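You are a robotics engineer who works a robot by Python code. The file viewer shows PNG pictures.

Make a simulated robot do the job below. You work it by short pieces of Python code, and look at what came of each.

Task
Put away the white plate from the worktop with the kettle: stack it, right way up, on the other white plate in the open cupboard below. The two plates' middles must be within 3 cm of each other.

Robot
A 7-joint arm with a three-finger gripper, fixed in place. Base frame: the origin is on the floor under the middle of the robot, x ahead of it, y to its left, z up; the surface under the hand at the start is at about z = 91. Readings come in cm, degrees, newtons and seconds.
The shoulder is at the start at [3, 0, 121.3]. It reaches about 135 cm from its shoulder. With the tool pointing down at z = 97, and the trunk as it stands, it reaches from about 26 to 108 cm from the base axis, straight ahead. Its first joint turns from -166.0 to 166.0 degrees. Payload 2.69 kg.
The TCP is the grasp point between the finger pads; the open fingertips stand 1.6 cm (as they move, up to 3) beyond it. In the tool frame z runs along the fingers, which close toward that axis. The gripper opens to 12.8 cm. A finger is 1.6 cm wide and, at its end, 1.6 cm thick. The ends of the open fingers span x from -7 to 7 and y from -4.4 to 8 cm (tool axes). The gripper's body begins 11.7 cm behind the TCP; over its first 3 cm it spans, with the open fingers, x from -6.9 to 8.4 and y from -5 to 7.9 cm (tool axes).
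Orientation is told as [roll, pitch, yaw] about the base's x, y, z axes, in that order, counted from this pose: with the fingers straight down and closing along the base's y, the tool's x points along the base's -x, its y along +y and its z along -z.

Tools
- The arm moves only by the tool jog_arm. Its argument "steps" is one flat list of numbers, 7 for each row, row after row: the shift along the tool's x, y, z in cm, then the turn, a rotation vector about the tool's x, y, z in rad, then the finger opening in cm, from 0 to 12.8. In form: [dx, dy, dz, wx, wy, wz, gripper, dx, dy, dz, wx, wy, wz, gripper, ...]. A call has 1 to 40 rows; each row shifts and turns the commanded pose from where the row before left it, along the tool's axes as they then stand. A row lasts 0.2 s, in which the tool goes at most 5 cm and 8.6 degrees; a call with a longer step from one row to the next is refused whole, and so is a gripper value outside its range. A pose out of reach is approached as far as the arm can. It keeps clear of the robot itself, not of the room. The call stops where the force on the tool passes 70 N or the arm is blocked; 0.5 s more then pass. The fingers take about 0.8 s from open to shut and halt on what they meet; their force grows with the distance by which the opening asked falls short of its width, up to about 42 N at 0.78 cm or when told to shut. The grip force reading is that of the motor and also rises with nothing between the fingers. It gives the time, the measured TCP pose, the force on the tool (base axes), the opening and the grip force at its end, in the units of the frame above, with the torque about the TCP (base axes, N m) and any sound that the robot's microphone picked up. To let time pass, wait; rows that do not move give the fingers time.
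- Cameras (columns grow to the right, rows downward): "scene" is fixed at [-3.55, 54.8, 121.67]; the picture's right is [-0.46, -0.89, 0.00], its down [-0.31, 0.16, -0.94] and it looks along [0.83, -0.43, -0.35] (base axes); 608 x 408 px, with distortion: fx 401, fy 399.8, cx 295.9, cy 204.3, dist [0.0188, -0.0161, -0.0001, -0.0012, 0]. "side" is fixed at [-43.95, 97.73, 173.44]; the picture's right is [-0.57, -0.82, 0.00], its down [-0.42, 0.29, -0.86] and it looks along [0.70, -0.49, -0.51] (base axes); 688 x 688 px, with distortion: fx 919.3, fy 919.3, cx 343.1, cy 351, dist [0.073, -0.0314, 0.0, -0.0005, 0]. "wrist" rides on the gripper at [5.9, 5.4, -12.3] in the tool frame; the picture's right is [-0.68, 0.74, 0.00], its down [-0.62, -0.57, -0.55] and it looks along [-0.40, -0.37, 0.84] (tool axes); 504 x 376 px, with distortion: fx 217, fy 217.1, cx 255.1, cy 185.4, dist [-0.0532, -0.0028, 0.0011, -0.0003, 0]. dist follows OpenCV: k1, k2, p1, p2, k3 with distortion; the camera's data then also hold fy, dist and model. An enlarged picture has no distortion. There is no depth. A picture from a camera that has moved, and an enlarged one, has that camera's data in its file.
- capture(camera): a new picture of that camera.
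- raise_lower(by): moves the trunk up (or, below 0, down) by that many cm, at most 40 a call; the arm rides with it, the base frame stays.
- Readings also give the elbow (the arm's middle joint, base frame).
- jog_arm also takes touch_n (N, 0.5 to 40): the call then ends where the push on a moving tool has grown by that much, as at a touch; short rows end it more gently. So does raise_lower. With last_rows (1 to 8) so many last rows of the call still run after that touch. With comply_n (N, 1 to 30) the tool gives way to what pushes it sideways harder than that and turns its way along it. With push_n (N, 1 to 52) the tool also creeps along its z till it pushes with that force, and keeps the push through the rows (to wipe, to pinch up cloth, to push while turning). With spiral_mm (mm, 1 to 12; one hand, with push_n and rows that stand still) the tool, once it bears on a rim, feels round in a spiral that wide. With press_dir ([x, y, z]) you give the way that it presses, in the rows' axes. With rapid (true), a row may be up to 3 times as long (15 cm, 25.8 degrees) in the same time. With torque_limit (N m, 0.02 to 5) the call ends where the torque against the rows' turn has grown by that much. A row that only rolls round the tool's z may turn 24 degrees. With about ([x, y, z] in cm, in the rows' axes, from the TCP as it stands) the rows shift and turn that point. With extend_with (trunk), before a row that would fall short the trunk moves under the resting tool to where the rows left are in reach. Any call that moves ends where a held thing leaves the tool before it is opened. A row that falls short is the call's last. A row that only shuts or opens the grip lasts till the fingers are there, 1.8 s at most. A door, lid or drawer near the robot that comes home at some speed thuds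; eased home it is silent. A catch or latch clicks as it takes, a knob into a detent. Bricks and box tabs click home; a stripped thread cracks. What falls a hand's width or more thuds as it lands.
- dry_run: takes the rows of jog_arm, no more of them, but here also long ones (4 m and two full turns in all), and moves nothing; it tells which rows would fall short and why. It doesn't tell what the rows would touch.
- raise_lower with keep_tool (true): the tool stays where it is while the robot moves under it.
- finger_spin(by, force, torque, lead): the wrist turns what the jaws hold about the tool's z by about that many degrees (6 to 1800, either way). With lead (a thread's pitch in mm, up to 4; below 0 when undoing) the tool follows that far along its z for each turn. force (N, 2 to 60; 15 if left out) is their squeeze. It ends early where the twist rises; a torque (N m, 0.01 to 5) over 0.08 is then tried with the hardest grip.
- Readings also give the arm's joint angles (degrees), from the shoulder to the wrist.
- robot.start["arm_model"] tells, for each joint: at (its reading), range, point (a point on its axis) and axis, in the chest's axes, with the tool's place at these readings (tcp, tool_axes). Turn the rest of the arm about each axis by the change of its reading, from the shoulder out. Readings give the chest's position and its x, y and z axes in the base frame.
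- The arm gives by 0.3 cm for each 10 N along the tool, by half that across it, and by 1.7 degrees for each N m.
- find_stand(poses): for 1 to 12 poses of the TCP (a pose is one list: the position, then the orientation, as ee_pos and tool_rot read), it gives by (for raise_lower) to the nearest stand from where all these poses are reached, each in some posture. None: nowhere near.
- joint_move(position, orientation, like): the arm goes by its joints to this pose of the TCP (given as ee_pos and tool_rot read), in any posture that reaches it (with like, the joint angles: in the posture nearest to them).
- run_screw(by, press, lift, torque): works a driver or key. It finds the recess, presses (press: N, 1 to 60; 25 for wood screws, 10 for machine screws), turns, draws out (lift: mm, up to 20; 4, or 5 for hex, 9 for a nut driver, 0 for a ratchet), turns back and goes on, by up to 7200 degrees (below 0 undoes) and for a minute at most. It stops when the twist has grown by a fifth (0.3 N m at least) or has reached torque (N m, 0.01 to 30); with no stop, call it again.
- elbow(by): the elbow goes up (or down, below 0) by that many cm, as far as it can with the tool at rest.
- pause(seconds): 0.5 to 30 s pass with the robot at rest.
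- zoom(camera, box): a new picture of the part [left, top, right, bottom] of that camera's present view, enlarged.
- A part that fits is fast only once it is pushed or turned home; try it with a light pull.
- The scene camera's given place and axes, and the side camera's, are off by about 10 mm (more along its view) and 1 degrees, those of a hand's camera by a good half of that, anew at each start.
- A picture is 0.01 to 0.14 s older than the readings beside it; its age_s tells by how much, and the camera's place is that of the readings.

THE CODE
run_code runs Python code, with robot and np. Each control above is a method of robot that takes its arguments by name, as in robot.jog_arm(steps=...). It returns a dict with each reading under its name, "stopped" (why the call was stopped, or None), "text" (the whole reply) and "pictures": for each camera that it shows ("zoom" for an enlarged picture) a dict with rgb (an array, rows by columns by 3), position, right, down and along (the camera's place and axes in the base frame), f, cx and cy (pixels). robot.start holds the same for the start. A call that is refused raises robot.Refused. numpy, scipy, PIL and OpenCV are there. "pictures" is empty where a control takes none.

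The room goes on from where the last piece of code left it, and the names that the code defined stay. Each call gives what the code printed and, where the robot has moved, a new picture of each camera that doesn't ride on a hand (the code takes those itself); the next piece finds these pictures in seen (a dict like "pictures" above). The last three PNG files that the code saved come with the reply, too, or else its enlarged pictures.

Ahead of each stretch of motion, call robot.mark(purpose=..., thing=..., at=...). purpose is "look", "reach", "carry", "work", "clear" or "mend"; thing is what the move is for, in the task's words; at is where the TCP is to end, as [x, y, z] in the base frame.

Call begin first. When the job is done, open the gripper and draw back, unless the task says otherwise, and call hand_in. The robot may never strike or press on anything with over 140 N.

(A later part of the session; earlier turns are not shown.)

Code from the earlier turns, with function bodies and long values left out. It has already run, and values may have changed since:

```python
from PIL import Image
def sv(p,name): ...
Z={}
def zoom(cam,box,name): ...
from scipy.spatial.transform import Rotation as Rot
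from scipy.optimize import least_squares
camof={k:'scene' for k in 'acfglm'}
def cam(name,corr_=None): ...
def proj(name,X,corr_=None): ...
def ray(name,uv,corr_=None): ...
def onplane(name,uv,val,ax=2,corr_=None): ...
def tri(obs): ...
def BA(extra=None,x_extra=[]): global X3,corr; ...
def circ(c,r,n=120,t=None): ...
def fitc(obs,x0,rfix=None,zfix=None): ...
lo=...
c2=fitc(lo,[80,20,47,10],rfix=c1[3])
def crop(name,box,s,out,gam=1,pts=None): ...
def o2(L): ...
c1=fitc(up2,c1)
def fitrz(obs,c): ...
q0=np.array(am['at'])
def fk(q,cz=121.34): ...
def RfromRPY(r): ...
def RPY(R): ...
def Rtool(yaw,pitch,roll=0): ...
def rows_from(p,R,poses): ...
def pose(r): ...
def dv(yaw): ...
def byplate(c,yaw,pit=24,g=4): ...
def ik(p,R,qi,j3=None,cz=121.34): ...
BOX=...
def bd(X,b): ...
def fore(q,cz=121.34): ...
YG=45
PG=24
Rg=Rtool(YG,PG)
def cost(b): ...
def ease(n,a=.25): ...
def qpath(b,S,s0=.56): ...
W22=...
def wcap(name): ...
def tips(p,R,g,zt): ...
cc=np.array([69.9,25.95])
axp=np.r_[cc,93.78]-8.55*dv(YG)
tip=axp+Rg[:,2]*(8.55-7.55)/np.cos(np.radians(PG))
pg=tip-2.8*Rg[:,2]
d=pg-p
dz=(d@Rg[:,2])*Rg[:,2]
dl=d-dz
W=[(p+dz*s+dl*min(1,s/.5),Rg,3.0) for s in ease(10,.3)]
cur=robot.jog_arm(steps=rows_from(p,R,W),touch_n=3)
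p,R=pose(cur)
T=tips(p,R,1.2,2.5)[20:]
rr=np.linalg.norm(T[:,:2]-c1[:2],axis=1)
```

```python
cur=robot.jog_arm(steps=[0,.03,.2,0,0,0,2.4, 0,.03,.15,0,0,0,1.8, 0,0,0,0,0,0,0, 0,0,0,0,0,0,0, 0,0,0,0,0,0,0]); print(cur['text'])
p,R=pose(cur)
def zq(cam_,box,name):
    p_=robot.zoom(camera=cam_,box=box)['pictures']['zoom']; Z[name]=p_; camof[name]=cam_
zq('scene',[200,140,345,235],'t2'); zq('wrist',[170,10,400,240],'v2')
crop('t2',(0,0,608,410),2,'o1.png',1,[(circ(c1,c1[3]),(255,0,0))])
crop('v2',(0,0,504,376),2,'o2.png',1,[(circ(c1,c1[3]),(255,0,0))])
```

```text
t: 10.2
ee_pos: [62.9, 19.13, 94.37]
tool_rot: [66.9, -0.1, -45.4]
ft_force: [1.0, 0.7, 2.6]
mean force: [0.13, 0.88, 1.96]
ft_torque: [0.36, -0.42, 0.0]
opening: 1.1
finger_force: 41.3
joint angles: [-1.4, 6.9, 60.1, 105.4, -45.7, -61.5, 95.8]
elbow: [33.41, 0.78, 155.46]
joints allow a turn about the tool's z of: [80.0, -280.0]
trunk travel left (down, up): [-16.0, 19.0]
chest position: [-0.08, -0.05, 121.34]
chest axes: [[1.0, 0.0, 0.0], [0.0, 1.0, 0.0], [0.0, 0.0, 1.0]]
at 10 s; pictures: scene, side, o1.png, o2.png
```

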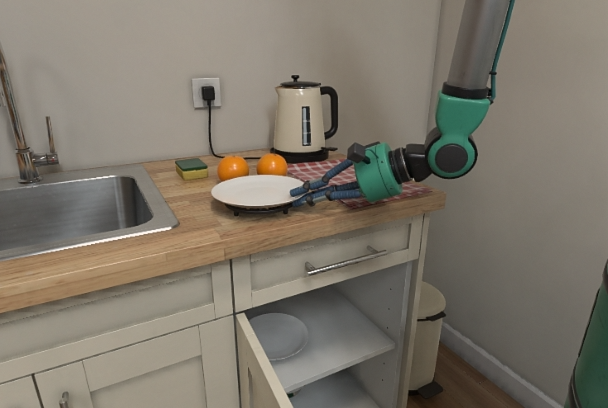

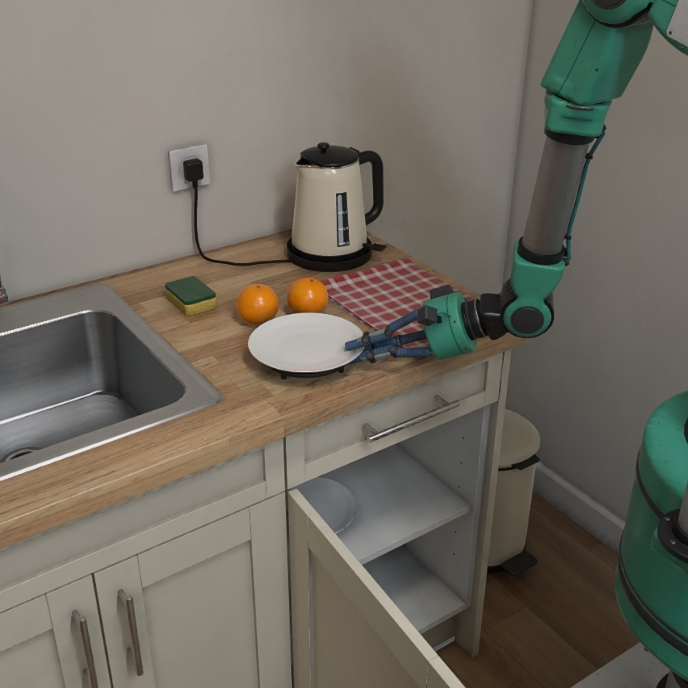

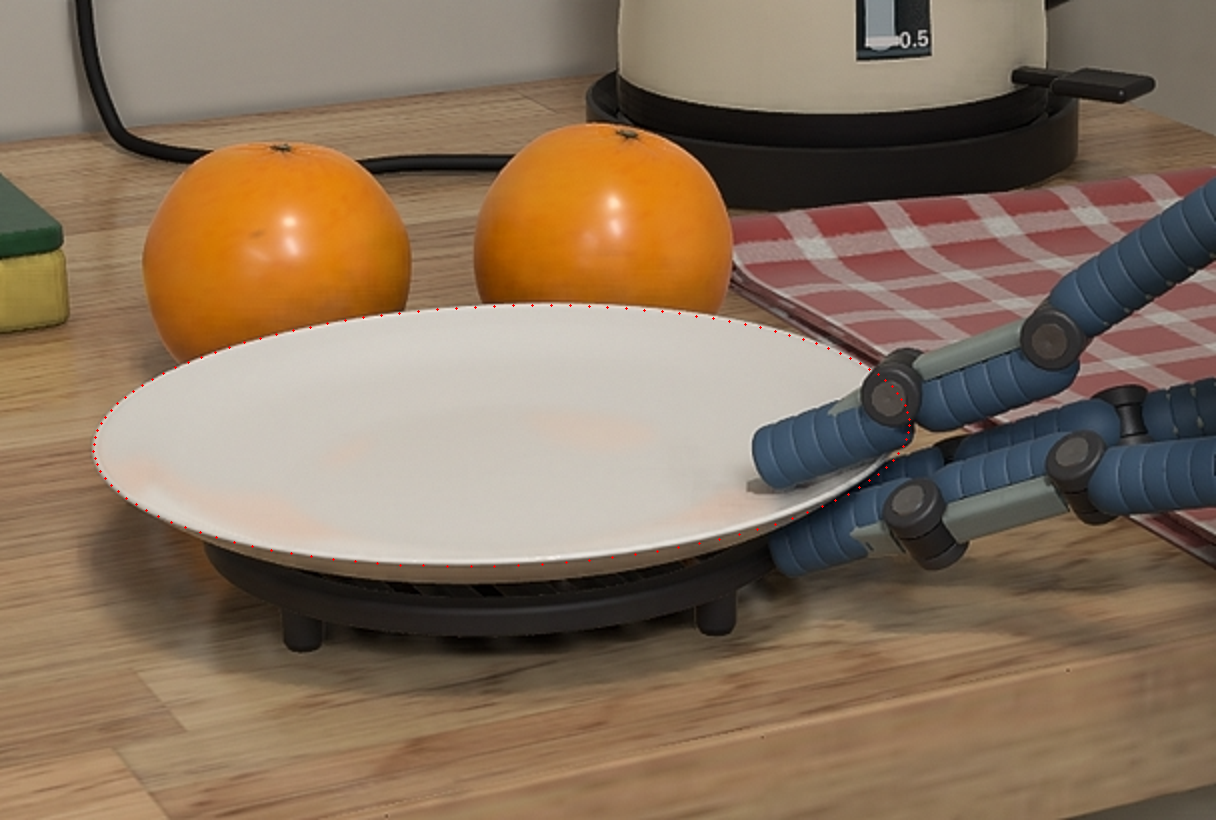

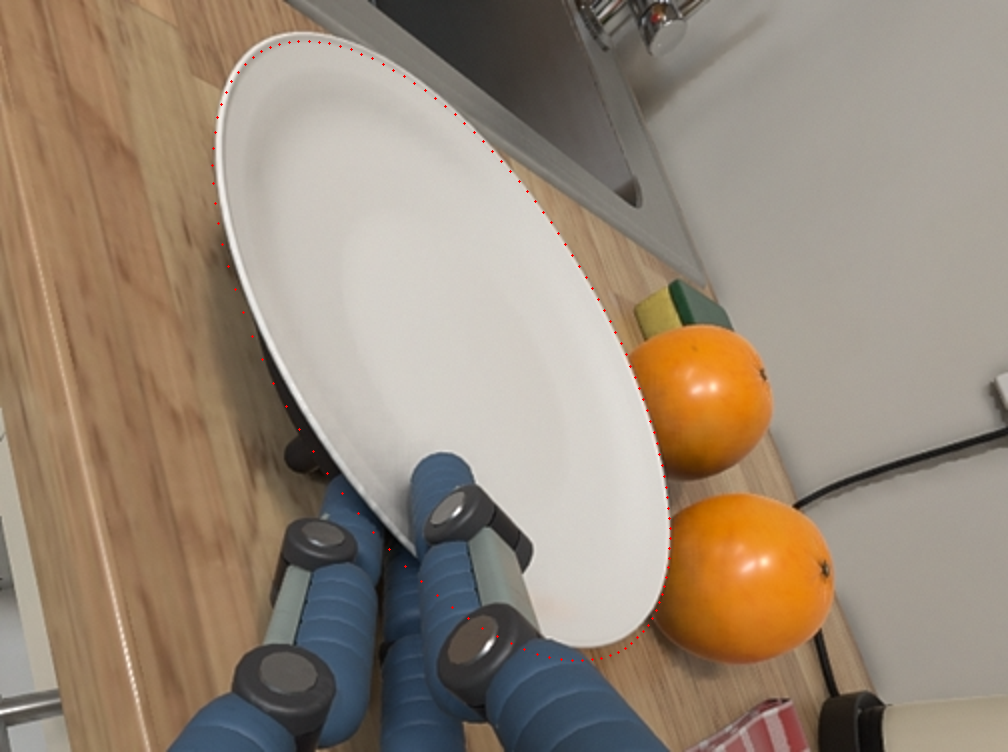

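```python
robot.mark(purpose='carry',thing='white plate',at=[72.2,17.0,48.5])
p,R=pose(cur); Rc=Rtool(44.6,24)
W=[(p+np.array([0,0,4.0])*s+np.array([-1.5,-.7,0])*s*s,Rtool(44.6,24-4*min(1,s*2)),0) for s in ease(8,.35)]
cur=robot.jog_arm(steps=rows_from(p,Rc,W)); print(cur['text'])
p,R=pose(cur)
zq('scene',[195,125,345,225],'t3'); zq('wrist',[170,10,400,240],'v3'); zq('side',[240,260,400,420],'u3')
for n in ['t3','v3','u3']: sv(Z[n],n+'.png')
```

```text
t: 12.4
ee_pos: [61.32, 18.38, 98.31]
tool_rot: [69.8, -0.1, -45.2]
ft_force: [1.0, -0.5, -3.6]
ft_torque: [-0.23, 0.21, -0.02]
opening: 1.03
finger_force: 42.0
joint angles: [0.2, 1.2, 61.4, 108.3, -47.8, -63.4, 97.1]
elbow: [30.46, -0.07, 157.73]
joints allow a turn about the tool's z of: [80.0, -280.0]
trunk travel left (down, up): [-16.0, 19.0]
chest position: [-0.08, -0.04, 121.33]
chest axes: [[1.0, 0.0, 0.0], [0.0, 1.0, -0.0001], [0.0, 0.0001, 1.0]]
at 12 s; pictures: scene, side, t3.png, v3.png, u3.png
```

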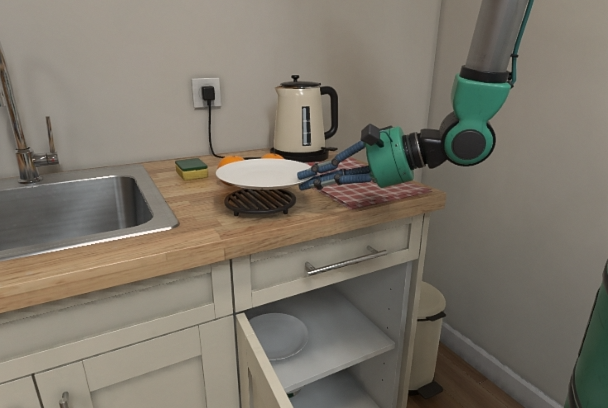

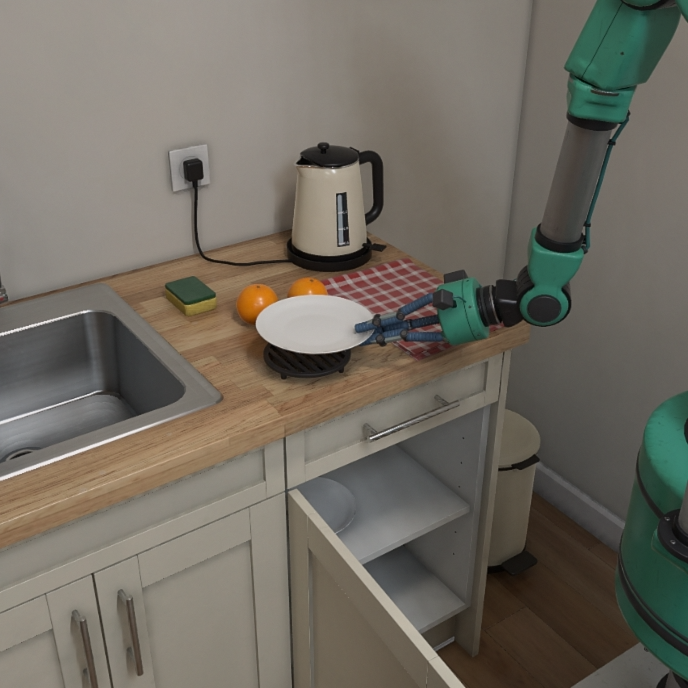

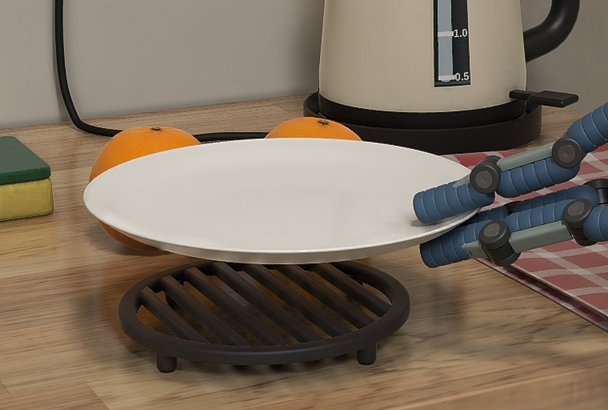

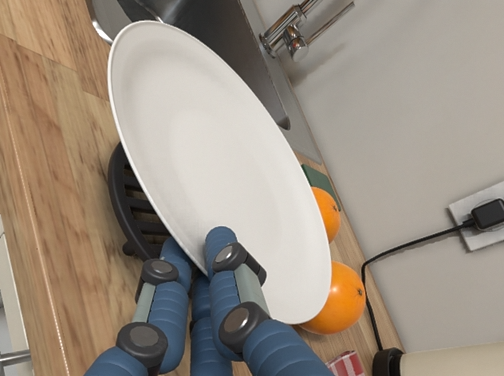

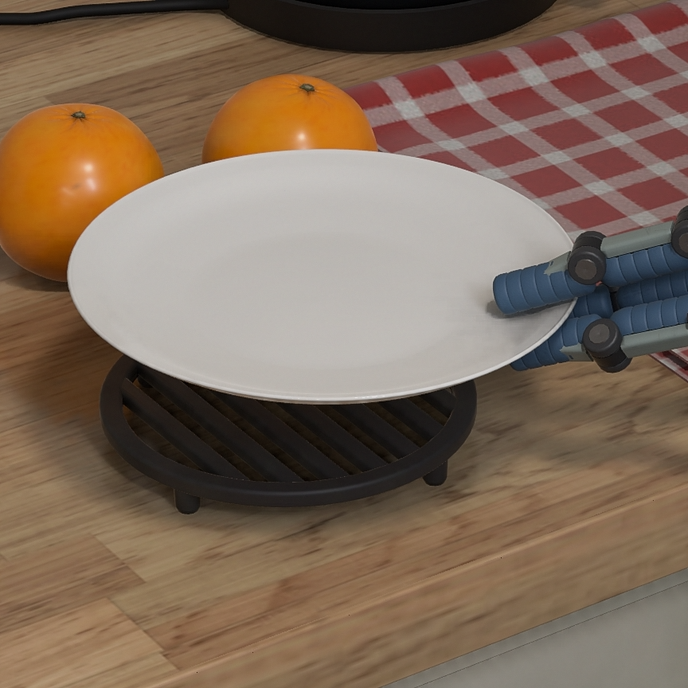

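```python
def circ3(c,n,r=9.96,N=120):
    n=np.array(n)/np.linalg.norm(n); a=np.cross([0,1,0],n); a/=np.linalg.norm(a); b_=np.cross(n,a); t=np.linspace(0,2*np.pi,N,endpoint=False)
    return c+r*(np.outer(np.cos(t),a)+np.outer(np.sin(t),b_))
def fit3(obs,x0,r=9.96):
    def f(x):
        n=np.r_[x[3:5],1]; out=[]
        for nm,uv in obs.items():
            o,d=ray(nm,uv); X=o+d*(((x[:3]-o)@n)/(d@n))[:,None]; out+=list(np.linalg.norm(X-x[:3],axis=1)-r)
        return out
    s=least_squares(f,np.r_[x0,0,0]); n=np.r_[s.x[3:5],1]; print(s.x[:3],np.degrees(s.x[3:5]),np.std(s.fun)); return s.x[:3],n/np.linalg.norm(n)
c,n=fit3(dict(t3=[(83,198),(290,138.5),(280,253),(150,238),(150,156),(420,238),(430,155)],u3=[(67,276),(320,149),(320,402),(150,367),(150,183),(500,369),(500,187)],
 v3=[(108,70),(143,21),(230,70),(300,163),(332,270),(295,324),(130,163),(175,238)]),[68.5,25,99])
cT=R.T@(c-p); nT=R.T@n; print(cT,nT,np.degrees(np.arctan2(-nT[2],nT[1])))
from scipy.interpolate import CubicSpline, PchipInterpolator
def held(c,yaw,pit=20.5): 
    R_=Rtool(yaw,pit); return (np.array(c,float)-R_@cT,R_,0)
K=np.array([[*c,44.8],[60,21.5,99.6,50],[50,16.5,98.8,57],[44.3,14,94,61],[43.5,13.5,84,61],[43.8,13.5,72,59],[47,14,61,52],[54,15,55,40],[61,16.3,53,29]])
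u=np.r_[0,np.cumsum(np.linalg.norm(np.diff(K[:,:3],axis=0),axis=1))]; sp=CubicSpline(u,K,bc_type='natural'); print(u[-1])
KK=sp(ease(34,.2)*u[-1]); W=[held(k[:3],k[3],20) for k in KK]
q=np.array(cur['joint angles'])
for k,w in zip(KK,W):
    q,e=ik(w[0],w[1],q,62); C=np.r_[circ3(k[:3],[0,0,1]),circ3(k[:3]-[0,0,1.8],[0,0,1],6)]
    d={kk:bd(C,b_).min() for kk,b_ in BOX.items()}; kk=min(d,key=d.get)
    print(k,kk,round(d[kk],1),q,*fore(q)[:2],fore(q)[3])
print(robot.dry_run(steps=rows_from(p,R,W+[held([72,18,52],17),held([82,18.7,51],10),held([82,18.7,48.5],10,26)]))['text'])
```

```text
[68.36 25.21 98.98] [-0.53 -0.82] 0.17861213349595453
[-0.11  4.02  8.97] [-0.01  0.93 -0.36] 21.1533578615661
78.4177271422988
[68.16 25.13 99.   44.92] worktop 6.1 [  0.33   1.07  62.   107.87 -48.07 -63.76  97.16] worktop 22.6 [ 42.5   -0.29 107.87]
[67.58 24.88 99.04 45.27] worktop 6.1 [  0.92   0.83  62.   108.42 -48.94 -64.08  97.01] worktop 22.9 [ 42.08  -0.69 107.91]
[66.61 24.47 99.11 45.86] worktop 6.2 [  1.95   0.45  62.   109.32 -50.41 -64.6   96.74] worktop 23.5 [ 41.37  -1.37 107.98]
[65.25 23.88 99.21 46.68] worktop 6.3 [  3.44  -0.07  62.   110.54 -52.55 -65.28  96.36] worktop 24.2 [ 40.39  -2.31 108.08]
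[63.51 23.12 99.34 47.76] worktop 6.4 [  5.48  -0.7   62.   112.02 -55.43 -66.1   95.85] worktop 25.2 [ 39.15  -3.54 108.21]
[61.39 22.16 99.5  49.1 ] worktop 6.6 [  8.19  -1.42  62.   113.69 -59.21 -66.98  95.23] worktop 26.5 [ 37.65  -5.06 108.37]
[58.9  20.96 99.68 50.73] worktop 6.8 [ 11.74  -2.19  62.   115.44 -64.11 -67.86  94.54] worktop 27.9 [ 35.95  -6.92 108.55]
[56.31 19.65 99.8  52.51] worktop 6.9 [ 15.82  -2.77  62.   116.94 -69.68 -68.62  93.82] worktop 29.3 [ 34.23  -8.93 108.67]
[53.73 18.34 99.69 54.32] worktop 6.8 [ 20.13  -2.84  62.   118.05 -75.46 -69.27  92.88] worktop 30.6 [ 32.57 -10.93 108.56]
[51.18 17.06 99.2  56.15] worktop 6.3 [ 24.54  -2.07  62.   118.7  -81.19 -69.78  91.44] worktop 31.7 [ 30.97 -12.87 108.07]
[48.66 15.88 98.18 57.96] worktop 6.1 [ 28.89  -0.17  62.   118.85 -86.6  -70.03  89.28] worktop 32.5 [ 29.4  -14.67 107.05]
[46.34 14.87 96.57 59.61] worktop 5.7 [ 32.84   2.93  62.   118.42 -91.23 -69.88  86.44] worktop 33.0 [ 27.96 -16.22 105.44]
[44.55 14.11 94.46 60.83] worktop 4.6 [ 35.88   7.02  62.   117.37 -94.37 -69.37  83.23] worktop 33.3 [ 26.85 -17.37 103.33]
[43.58 13.67 91.91 61.43] worktop 4.2 [ 37.6   11.83  62.   115.71 -95.47 -68.79  79.9 ] worktop 33.1 [ 26.21 -17.99 100.78]
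[43.3  13.5  89.05 61.49] worktop 4.4 [ 38.19  17.01  62.   113.55 -94.93 -68.39  76.67] worktop 32.6 [ 25.96 -18.18  97.92]
[43.39 13.48 86.04 61.24] worktop 4.5 [ 38.16  22.22  62.   111.06 -93.58 -68.25  73.74] worktop 32.1 [ 25.9  -18.12  94.91]
[43.54 13.5  83.04 60.89] handle 4.9 [ 38.01  27.2   62.   108.41 -92.17 -68.28  71.23] worktop 31.4 [ 25.87 -17.99  91.91]
[43.59 13.5  80.12 60.56] handle 3.9 [ 38.01  31.85  62.   105.7  -91.08 -68.33  69.14] worktop 30.7 [ 25.74 -17.89  88.99]
[43.61 13.49 77.25 60.17] handle 4.2 [ 38.08  36.24  62.   102.95 -90.13 -68.42  67.38] worktop 29.9 [ 25.54 -17.78  86.13]
[43.66 13.48 74.41 59.63] handle 5.9 [ 38.12  40.48  62.   100.11 -89.12 -68.62  65.88] worktop 29.2 [ 25.3  -17.62  83.28]
[43.84 13.51 71.54 58.86] drawer 7.9 [ 37.98  44.63  62.    97.16 -87.82 -69.01  64.61] worktop 28.4 [ 25.06 -17.34  80.41]
[44.21 13.57 68.65 57.75] drawer 8.4 [ 37.55  48.72  62.    94.08 -86.05 -69.69  63.57] worktop 27.4 [ 24.85 -16.91  77.52]
[44.87 13.68 65.8  56.22] drawer 9.5 [ 36.68  52.67  62.    90.96 -83.62 -70.78  62.78] worktop 26.3 [ 24.69 -16.27  74.67]
[45.87 13.84 63.08 54.16] door 9.9 [ 35.2   56.4   62.    87.9  -80.28 -72.41  62.31] worktop 24.9 [ 24.62 -15.37  71.95]
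[47.29 14.04 60.57 51.46] door 9.7 [ 32.88  59.82  62.    85.01 -75.78 -74.71  62.26] worktop 23.1 [ 24.7  -14.14  69.44]
[49.17 14.29 58.35 48.12] door 9.5 [ 29.48  62.82  62.    82.38 -69.9  -77.75  62.82] worktop 20.9 [ 24.97 -12.52  67.22]
[51.41 14.6  56.49 44.28] door 9.1 [ 24.92  65.29  62.    80.07 -62.69 -81.34  64.25] worktop 18.7 [ 25.47 -10.53  65.36]
[53.79 14.97 55.1  40.34] door 8.8 [ 19.56  67.03  62.    78.18 -54.71 -84.9   66.59] worktop 17.0 [26.19 -8.32 63.97]
[55.93 15.33 54.25 36.92] shelf 7.6 [ 14.46  67.97  62.    76.84 -47.29 -87.66  69.34] worktop 15.9 [26.98 -6.26 63.12]
[57.73 15.67 53.72 34.08] shelf 6.7 [ 10.08  68.42  62.    75.84 -40.89 -89.51  72.04] worktop 15.1 [27.75 -4.47 62.6 ]
[59.15 15.94 53.39 31.86] shelf 6.3 [  6.63  68.62  62.    75.06 -35.8  -90.59  74.35] worktop 14.6 [28.42 -3.02 62.26]
[60.18 16.14 53.17 30.27] shelf 6.1 [  4.19  68.7   62.    74.47 -32.13 -91.13  76.07] worktop 14.3 [28.93 -1.96 62.04]
[60.79 16.26 53.04 29.32] shelf 5.9 [  2.75  68.73  62.    74.1  -29.94 -91.36  77.11] worktop 14.1 [29.25 -1.32 61.91]
[61.  16.3 53.  29. ] shelf 5.9 [  2.27  68.74  62.    73.97 -29.21 -91.43  77.46] worktop 14.1 [29.35 -1.11 61.87]
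every row is in reach
at 12 s; pictures: scene, side
```

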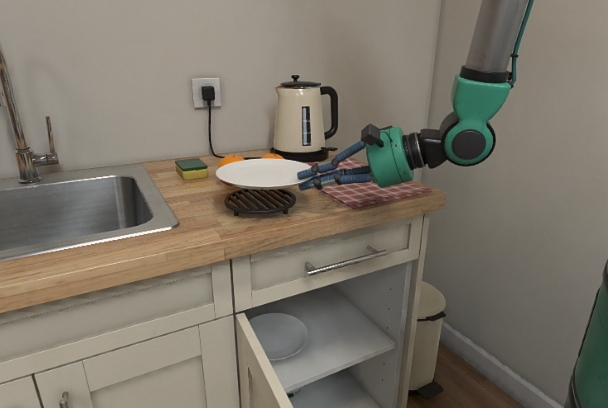

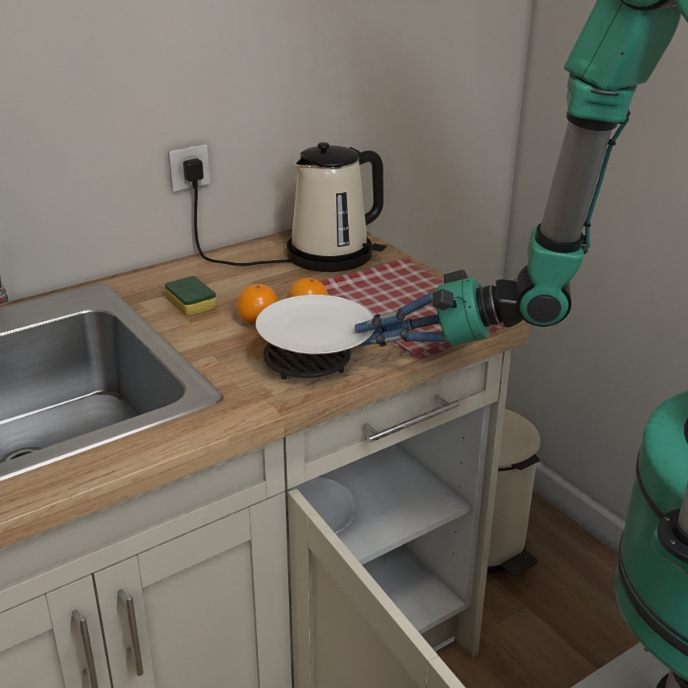

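```python
cur=robot.jog_arm(steps=rows_from(p,Rtool(44.7,20),W)); print(cur['text'])
p,R=pose(cur); print(fore(np.array(cur['joint angles']),cur['chest position'][2]))
wcap('w4')
crop('w4',(0,0,504,376),2,'o1.png',.8,[(circ(c2,c2[3]),(0,255,0)),(circ3(p+R@cT,R@nT),(255,0,0))])
```

```text
t: 19.4
ee_pos: [52.5, 11.56, 52.37]
tool_rot: [69.9, 0.2, -61.0]
ft_force: [0.4, 1.0, -2.8]
ft_torque: [-0.14, 0.32, 0.0]
opening: 1.03
finger_force: 42.0
joint angles: [2.9, 57.6, 81.8, 58.4, -30.0, -85.3, 80.8]
elbow: [40.61, -1.75, 111.96]
joints allow a turn about the tool's z of: [90.0, -250.0]
trunk travel left (down, up): [-16.0, 19.0]
chest position: [0.09, 0.05, 120.72]
chest axes: [[1.0, 0.0, -0.0001], [0.0, 1.0, -0.0002], [0.0001, 0.0002, 1.0]]
('worktop', np.float64(18.1), array([ 40.66,  -1.97, 111.67]), array([29.41, -1.4 , 61.85]))
at 19 s; pictures: scene, side, o1.png
```

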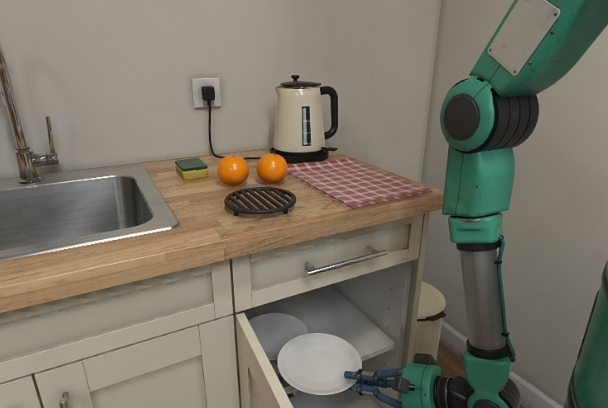

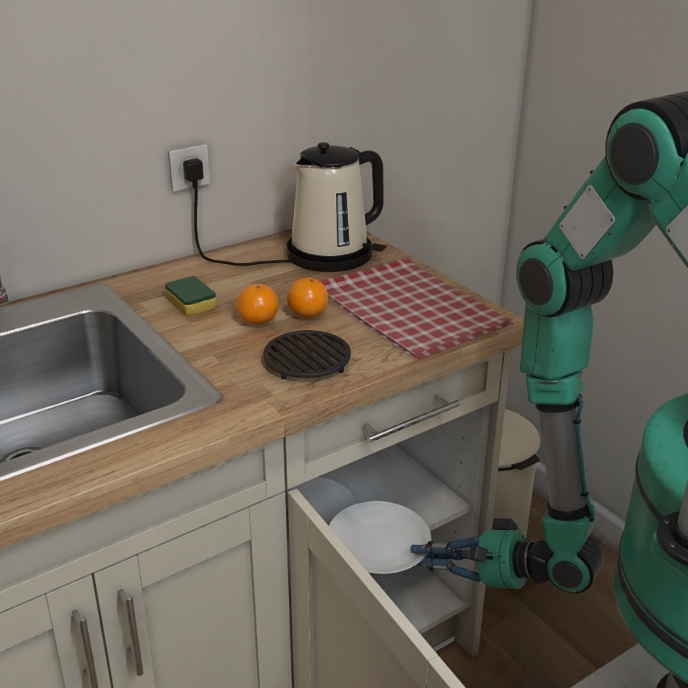

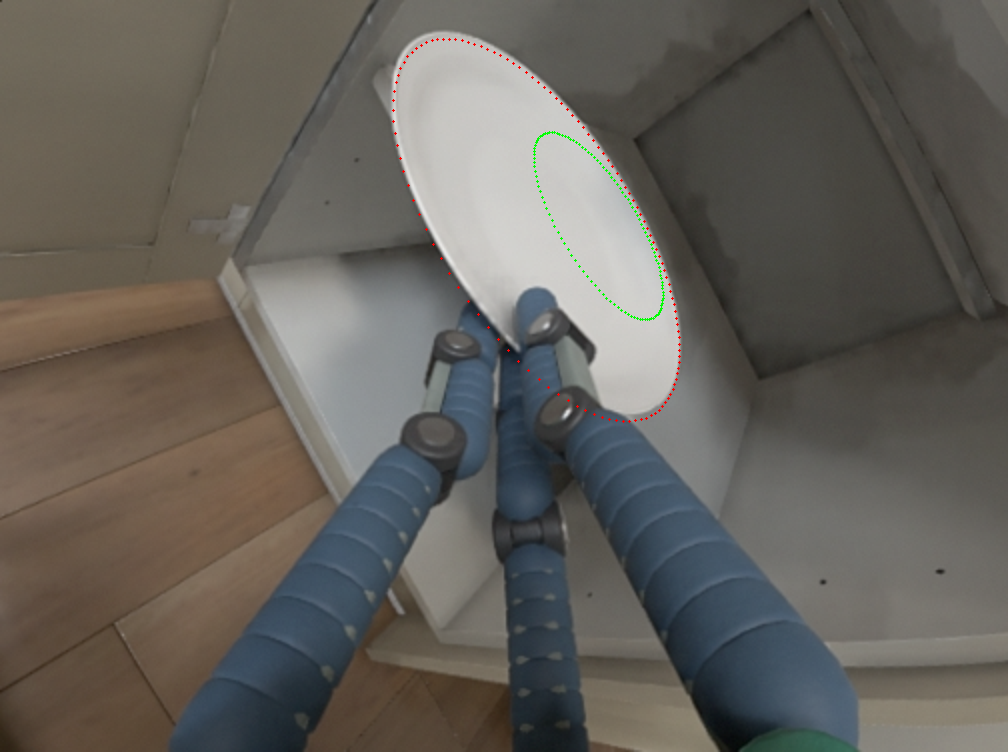

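```python
zq('scene',[235,300,400,408],'t4'); zq('side',[295,455,465,625],'u4'); zq('wrist',[170,10,400,240],'v4')
for nm in ['t4','u4']:
    h,w=Z[nm]['rgb'].shape[:2]
    crop(nm,(0,0,w,h),2,nm+'.png',.8,[(circ(c2,c2[3]),(0,255,0)),(circ3(p+R@cT,R@nT),(255,0,0)),(tips(p,R,1.03,2.5),(255,255,0))])
Image.fromarray(((Z['v3']['rgb'].astype(int)+Z['v4']['rgb'])//2).astype('uint8')).resize((1008,752)).save('o1.png')
```

```text
at 19 s; pictures: t4.png, u4.png, o1.png
```

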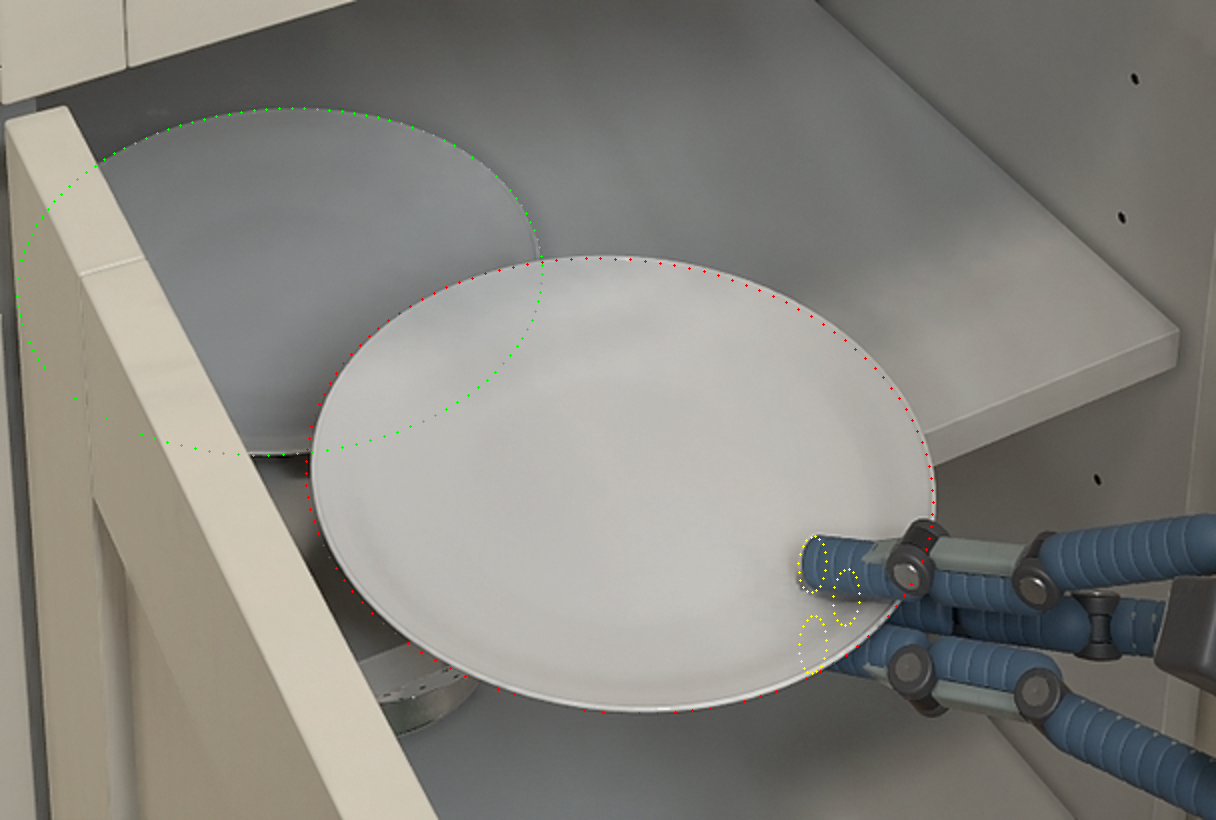

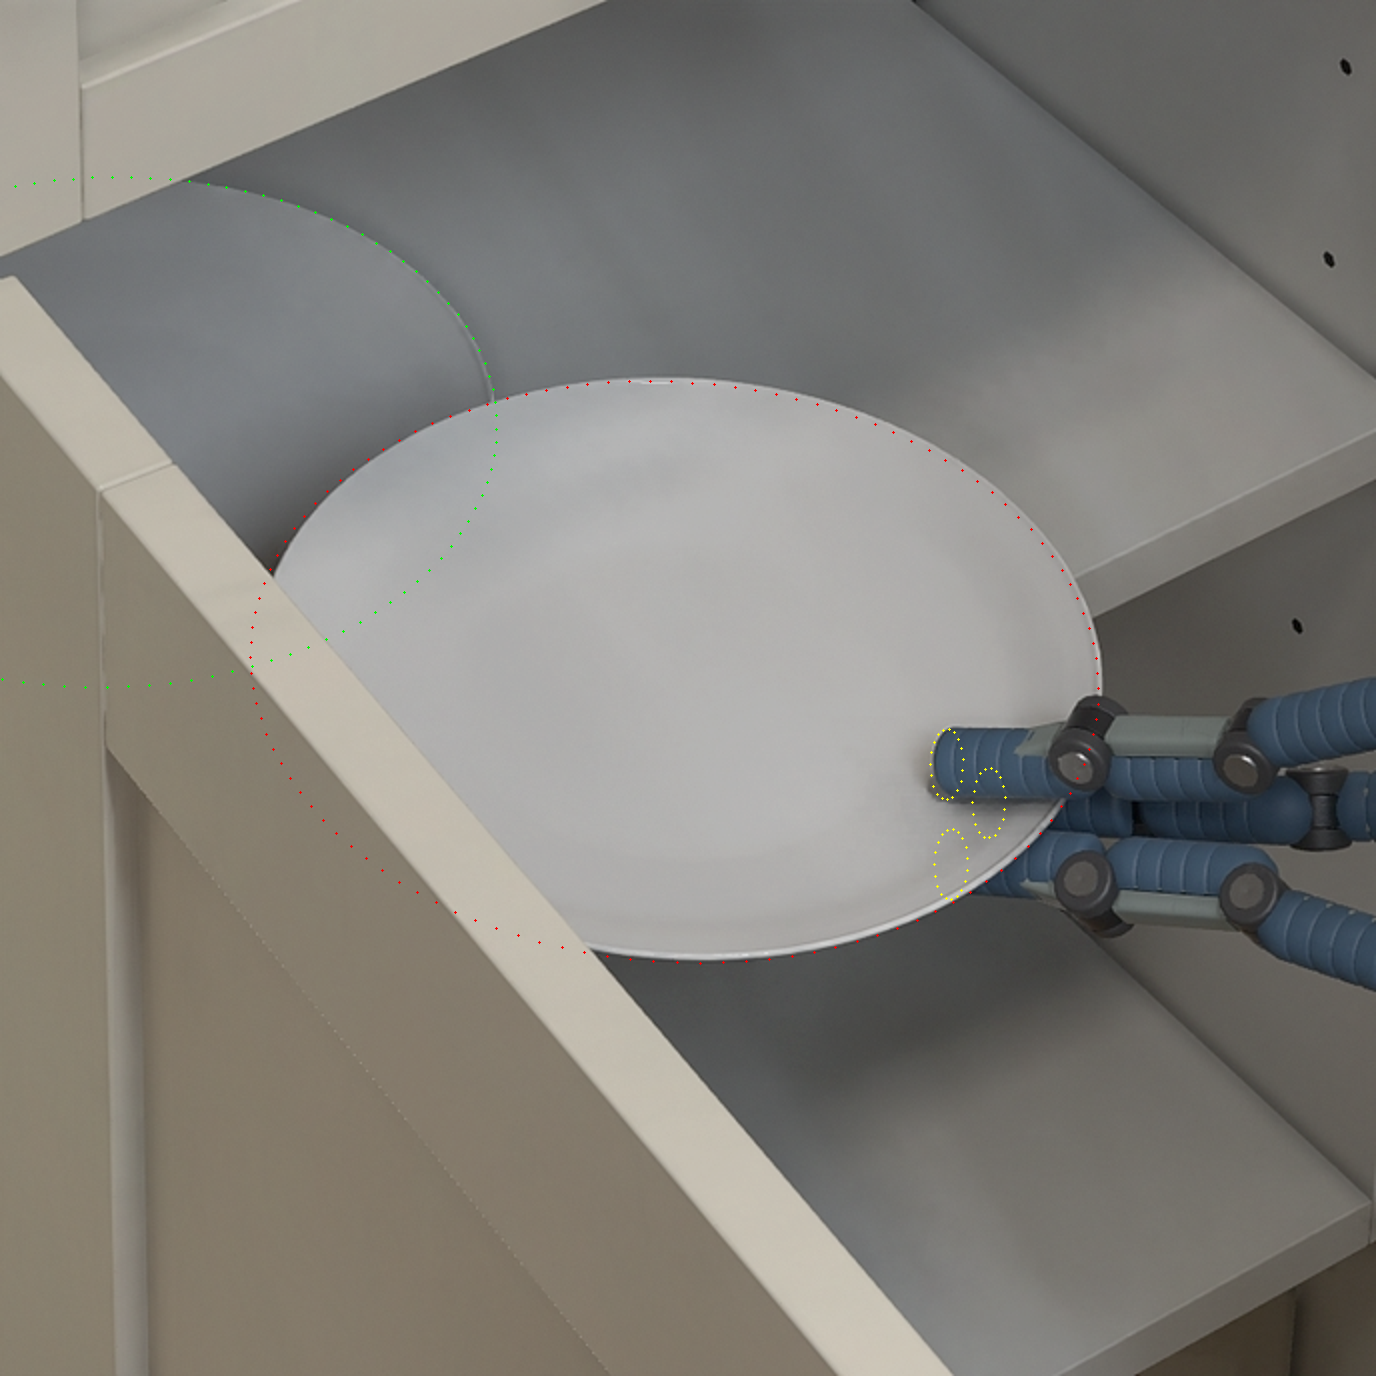

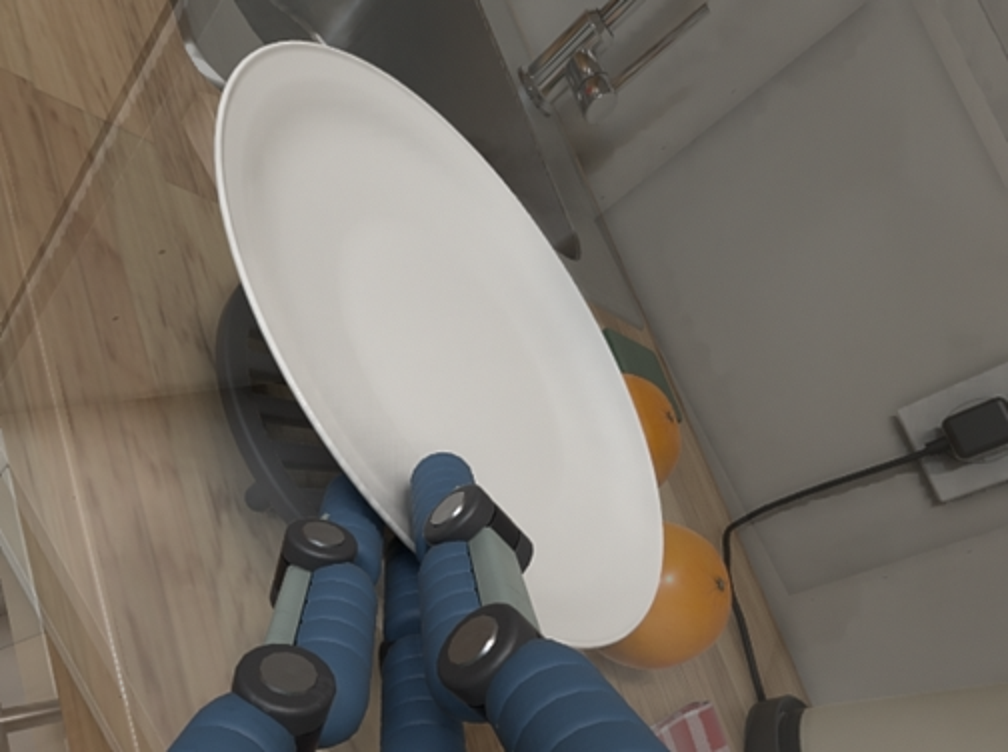

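```python
cT=np.array([-0.2,4.0,8.88])
def simik(q,poses,cz=121):
    q=np.array(q,float); pp,RR,_=fk(q,cz)
    for p2,R2,_ in poses:
        for it in range(6):
            pp,RR,_=fk(q,cz); e=np.r_[p2-pp,30*Rot.from_matrix(R2@RR.T).as_rotvec()]
            J=np.zeros((6,7))
            for i in range(7):
                dq=np.zeros(7);dq[i]=.01; a,B,_=fk(q+dq,cz); J[:,i]=np.r_[a-pp,30*Rot.from_matrix(B@RR.T).as_rotvec()]/.01
            q+=np.linalg.pinv(J,1e-3)@e*(.5 if it<3 else 1)
    return q
print(simik(q0,W22,121.34)); print(simik([0.2,1.2,61.4,108.3,-47.8,-63.4,97.1],W,121.34))
YP=12
c=p+R@cT
K=np.array([[*c,29,20],[68,17.4,52.4,21,21],[75,18.2,51.9,15,23],[80.3,18.6,51.1,12.5,25.5],[82.05,18.73,49.8,YP,26.8]])
u=np.r_[0,np.cumsum(np.linalg.norm(np.diff(K[:,:3],axis=0),axis=1))]; sp=CubicSpline(u,K,bc_type='natural')
KK=sp(ease(16,.3)*u[-1]); Win=[held(k[:3],k[3],k[4]) for k in KK]
q=simik(cur['joint angles'],Win,120.72); print(q,fore(q,120.72))
for k,w in zip(KK,Win): print(k,w[0],tips(w[0],w[1],1.03,2.5)[:,2].min().round(2))
print(robot.dry_run(steps=rows_from(p,R,Win))['text'])
```

```text
[   6.72 -128.61  143.89  103.06   82.9    46.28  -17.04]
[  2.27  58.78  81.21  57.96 -29.29 -85.52  80.77]
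[-14.62  60.13  68.46  51.98   2.61 -63.76  90.03] ('handle', np.float64(9.3), array([ 44.17,  10.71, 113.78]), array([48.04, 11.71, 62.86]))
[61.29 16.13 53.05 28.76 20.02] [52.68 11.63 52.34] 50.11
[61.88 16.25 53.   28.05 20.09] [53.22 11.86 52.29] 50.07
[62.87 16.46 52.9  26.86 20.21] [54.11 12.25 52.22] 49.99
[64.25 16.73 52.77 25.21 20.39] [55.37 12.77 52.11] 49.88
[66.03 17.07 52.59 23.16 20.65] [57.01 13.43 51.98] 49.74
[67.91 17.39 52.41 21.09 20.98] [58.77 14.07 51.85] 49.6
[69.8  17.66 52.23 19.18 21.4 ] [60.55 14.65 51.74] 49.48
[71.7  17.89 52.07 17.45 21.91] [62.36 15.16 51.67] 49.39
[73.63 18.08 51.95 15.93 22.52] [64.21 15.6  51.65] 49.35
[75.6  18.25 51.89 14.63 23.23] [66.13 15.98 51.72] 49.39
[77.6  18.4  51.81 13.58 24.05] [68.08 16.31 51.78] 49.43
[79.37 18.53 51.49 12.83 24.93] [69.83 16.56 51.6 ] 49.23
[80.61 18.62 50.92 12.4  25.71] [71.06 16.73 51.17] 48.77
[81.42 18.68 50.33 12.17 26.31] [71.87 16.83 50.68] 48.26
[81.89 18.72 49.93 12.04 26.68] [72.34 16.88 50.35] 47.92
[82.05 18.73 49.8  12.   26.8 ] [72.49 16.9  50.23] 47.81
every row is in reach
at 19 s; pictures: scene, side
```

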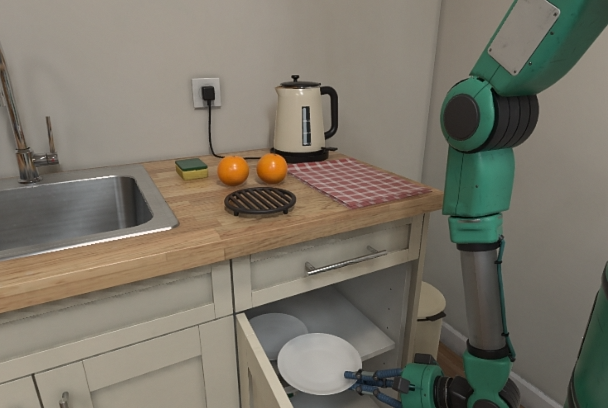

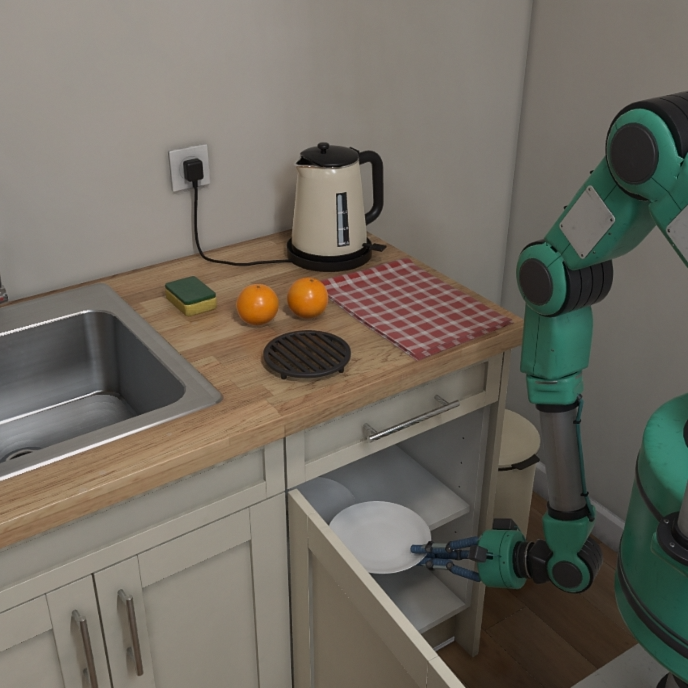

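```python
robot.mark(purpose='carry',thing='white plate',at=[72.5,16.9,48.8])
cur=robot.jog_arm(steps=rows_from(p,R,Win)); print(cur['text'])
p,R=pose(cur); print(fore(np.array(cur['joint angles']),cur['chest position'][2])); print(p+R@cT,R@nT)
def look(tag,g=1.03,zt=2.5,plate=True):
    zq('scene',[235,292,345,366],'t'+tag); zq('side',[270,440,385,555],'u'+tag); zq('wrist',[150,10,400,260],'v'+tag)
    for nm in ['t'+tag,'u'+tag,'v'+tag]:
        h,w=Z[nm]['rgb'].shape[:2]
        crop(nm,(0,0,w,h),2 if nm[0]!='u' else 1,nm+'.png',.7,[(circ(c2,c2[3],60),(0,255,0))]+([(circ3(p+R@cT,R@nT,N=60),(255,0,0))] if plate else []))
look('5')
```

```text
t: 23.2
ee_pos: [72.35, 16.9, 50.09]
tool_rot: [63.3, -0.3, -77.9]
ft_force: [0.5, -0.4, -3.4]
ft_torque: [-0.07, 0.34, 0.04]
opening: 1.03
finger_force: 41.9
joint angles: [-14.5, 60.4, 68.3, 52.3, 2.6, -64.2, 89.7]
elbow: [44.21, 10.81, 113.79]
joints allow a turn about the tool's z of: [80.0, -260.0]
trunk travel left (down, up): [-15.5, 19.5]
chest position: [0.1, 0.03, 120.71]
chest axes: [[1.0, 0.0, -0.0002], [0.0, 1.0, 0.0], [0.0002, 0.0, 1.0]]
('handle', np.float64(9.5), array([ 44.22,  10.63, 113.61]), array([47.72, 11.53, 62.67]))
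[81.91 18.74 49.67] [0.09 0.02 1.  ]
at 23 s; pictures: scene, side, t5.png, u5.png, v5.png
```

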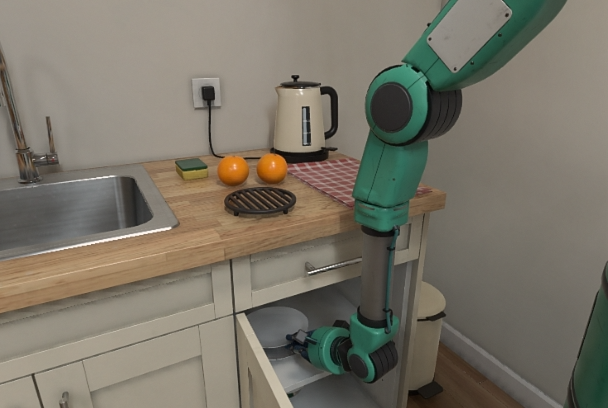

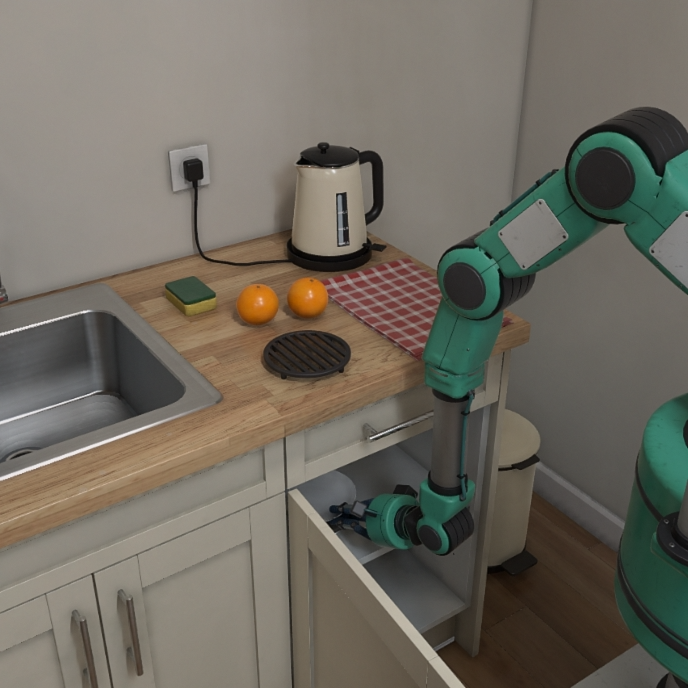

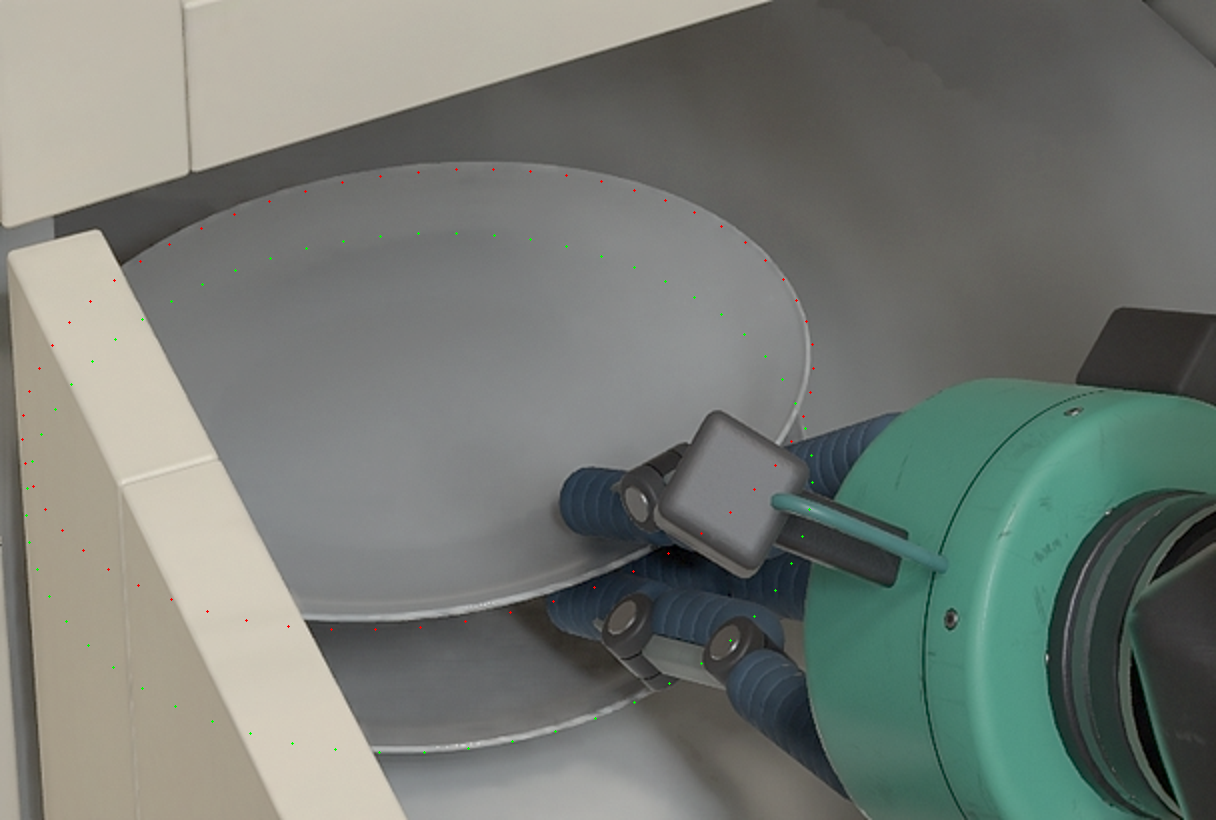

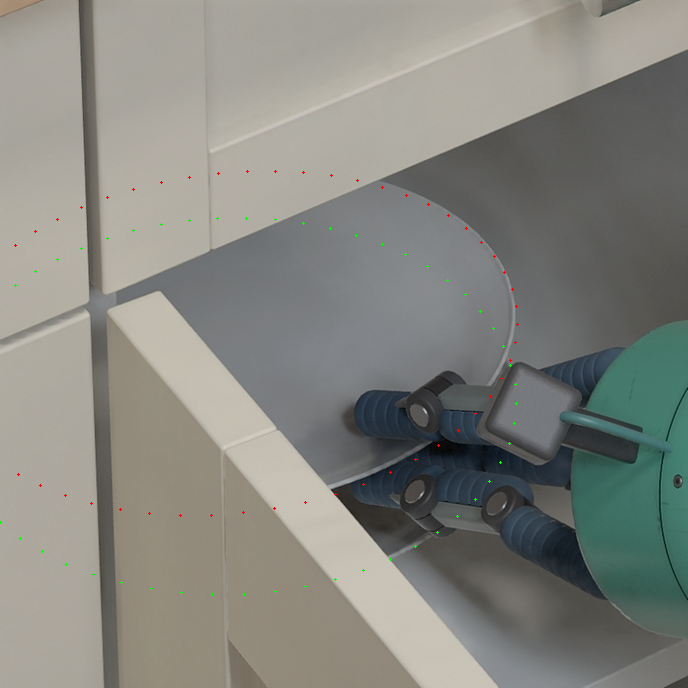

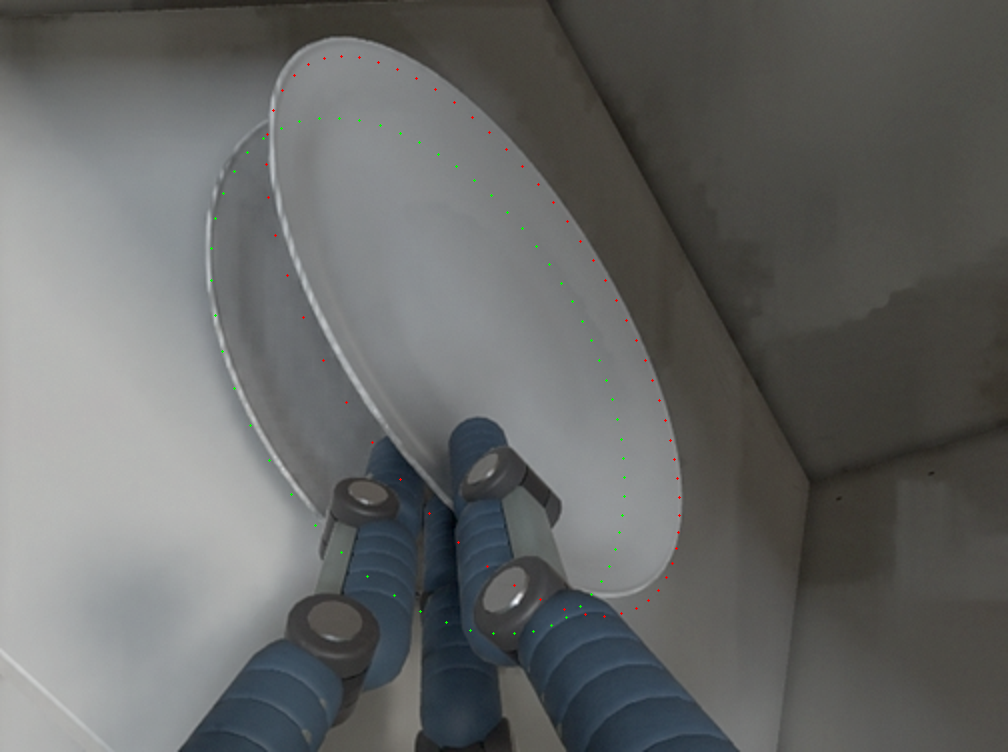

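```python
def h2(L): return [((u+.5)/2-.5,(v+.5)/2-.5) for u,v in L]
cu,nu=fit3(dict(t5=h2([(125,264),(280,190),(470,162),(680,196),(790,282),(811,355),(785,438),(600,572),(480,611),(320,622)]),
 u5=[(380,181),(470,224),(516,315),(497,378),(400,465),(335,488)],
 v5=h2([(270,130),(340,37),(470,96),(600,255),(682,480),(625,597),(300,285),(400,457)])),[82,18.7,49.8])
cl,nl=fit3(dict(g=lo['g'],h=lo['h'],v5=h2([(265,121),(220,175),(206,250),(222,362),(270,468),(315,519)])),c2[:3])
print(cu-cl,R.T@(cu-p))
```

```text
[81.76 18.93 50.11] [5.45 0.82] 0.13088821303323062
[81.74 18.89 47.04] [0.16 0.09] 0.05054645061672353
[0.02 0.04 3.07] [0.01 4.34 8.59]
at 23 s; pictures: none, as the robot has not moved
```

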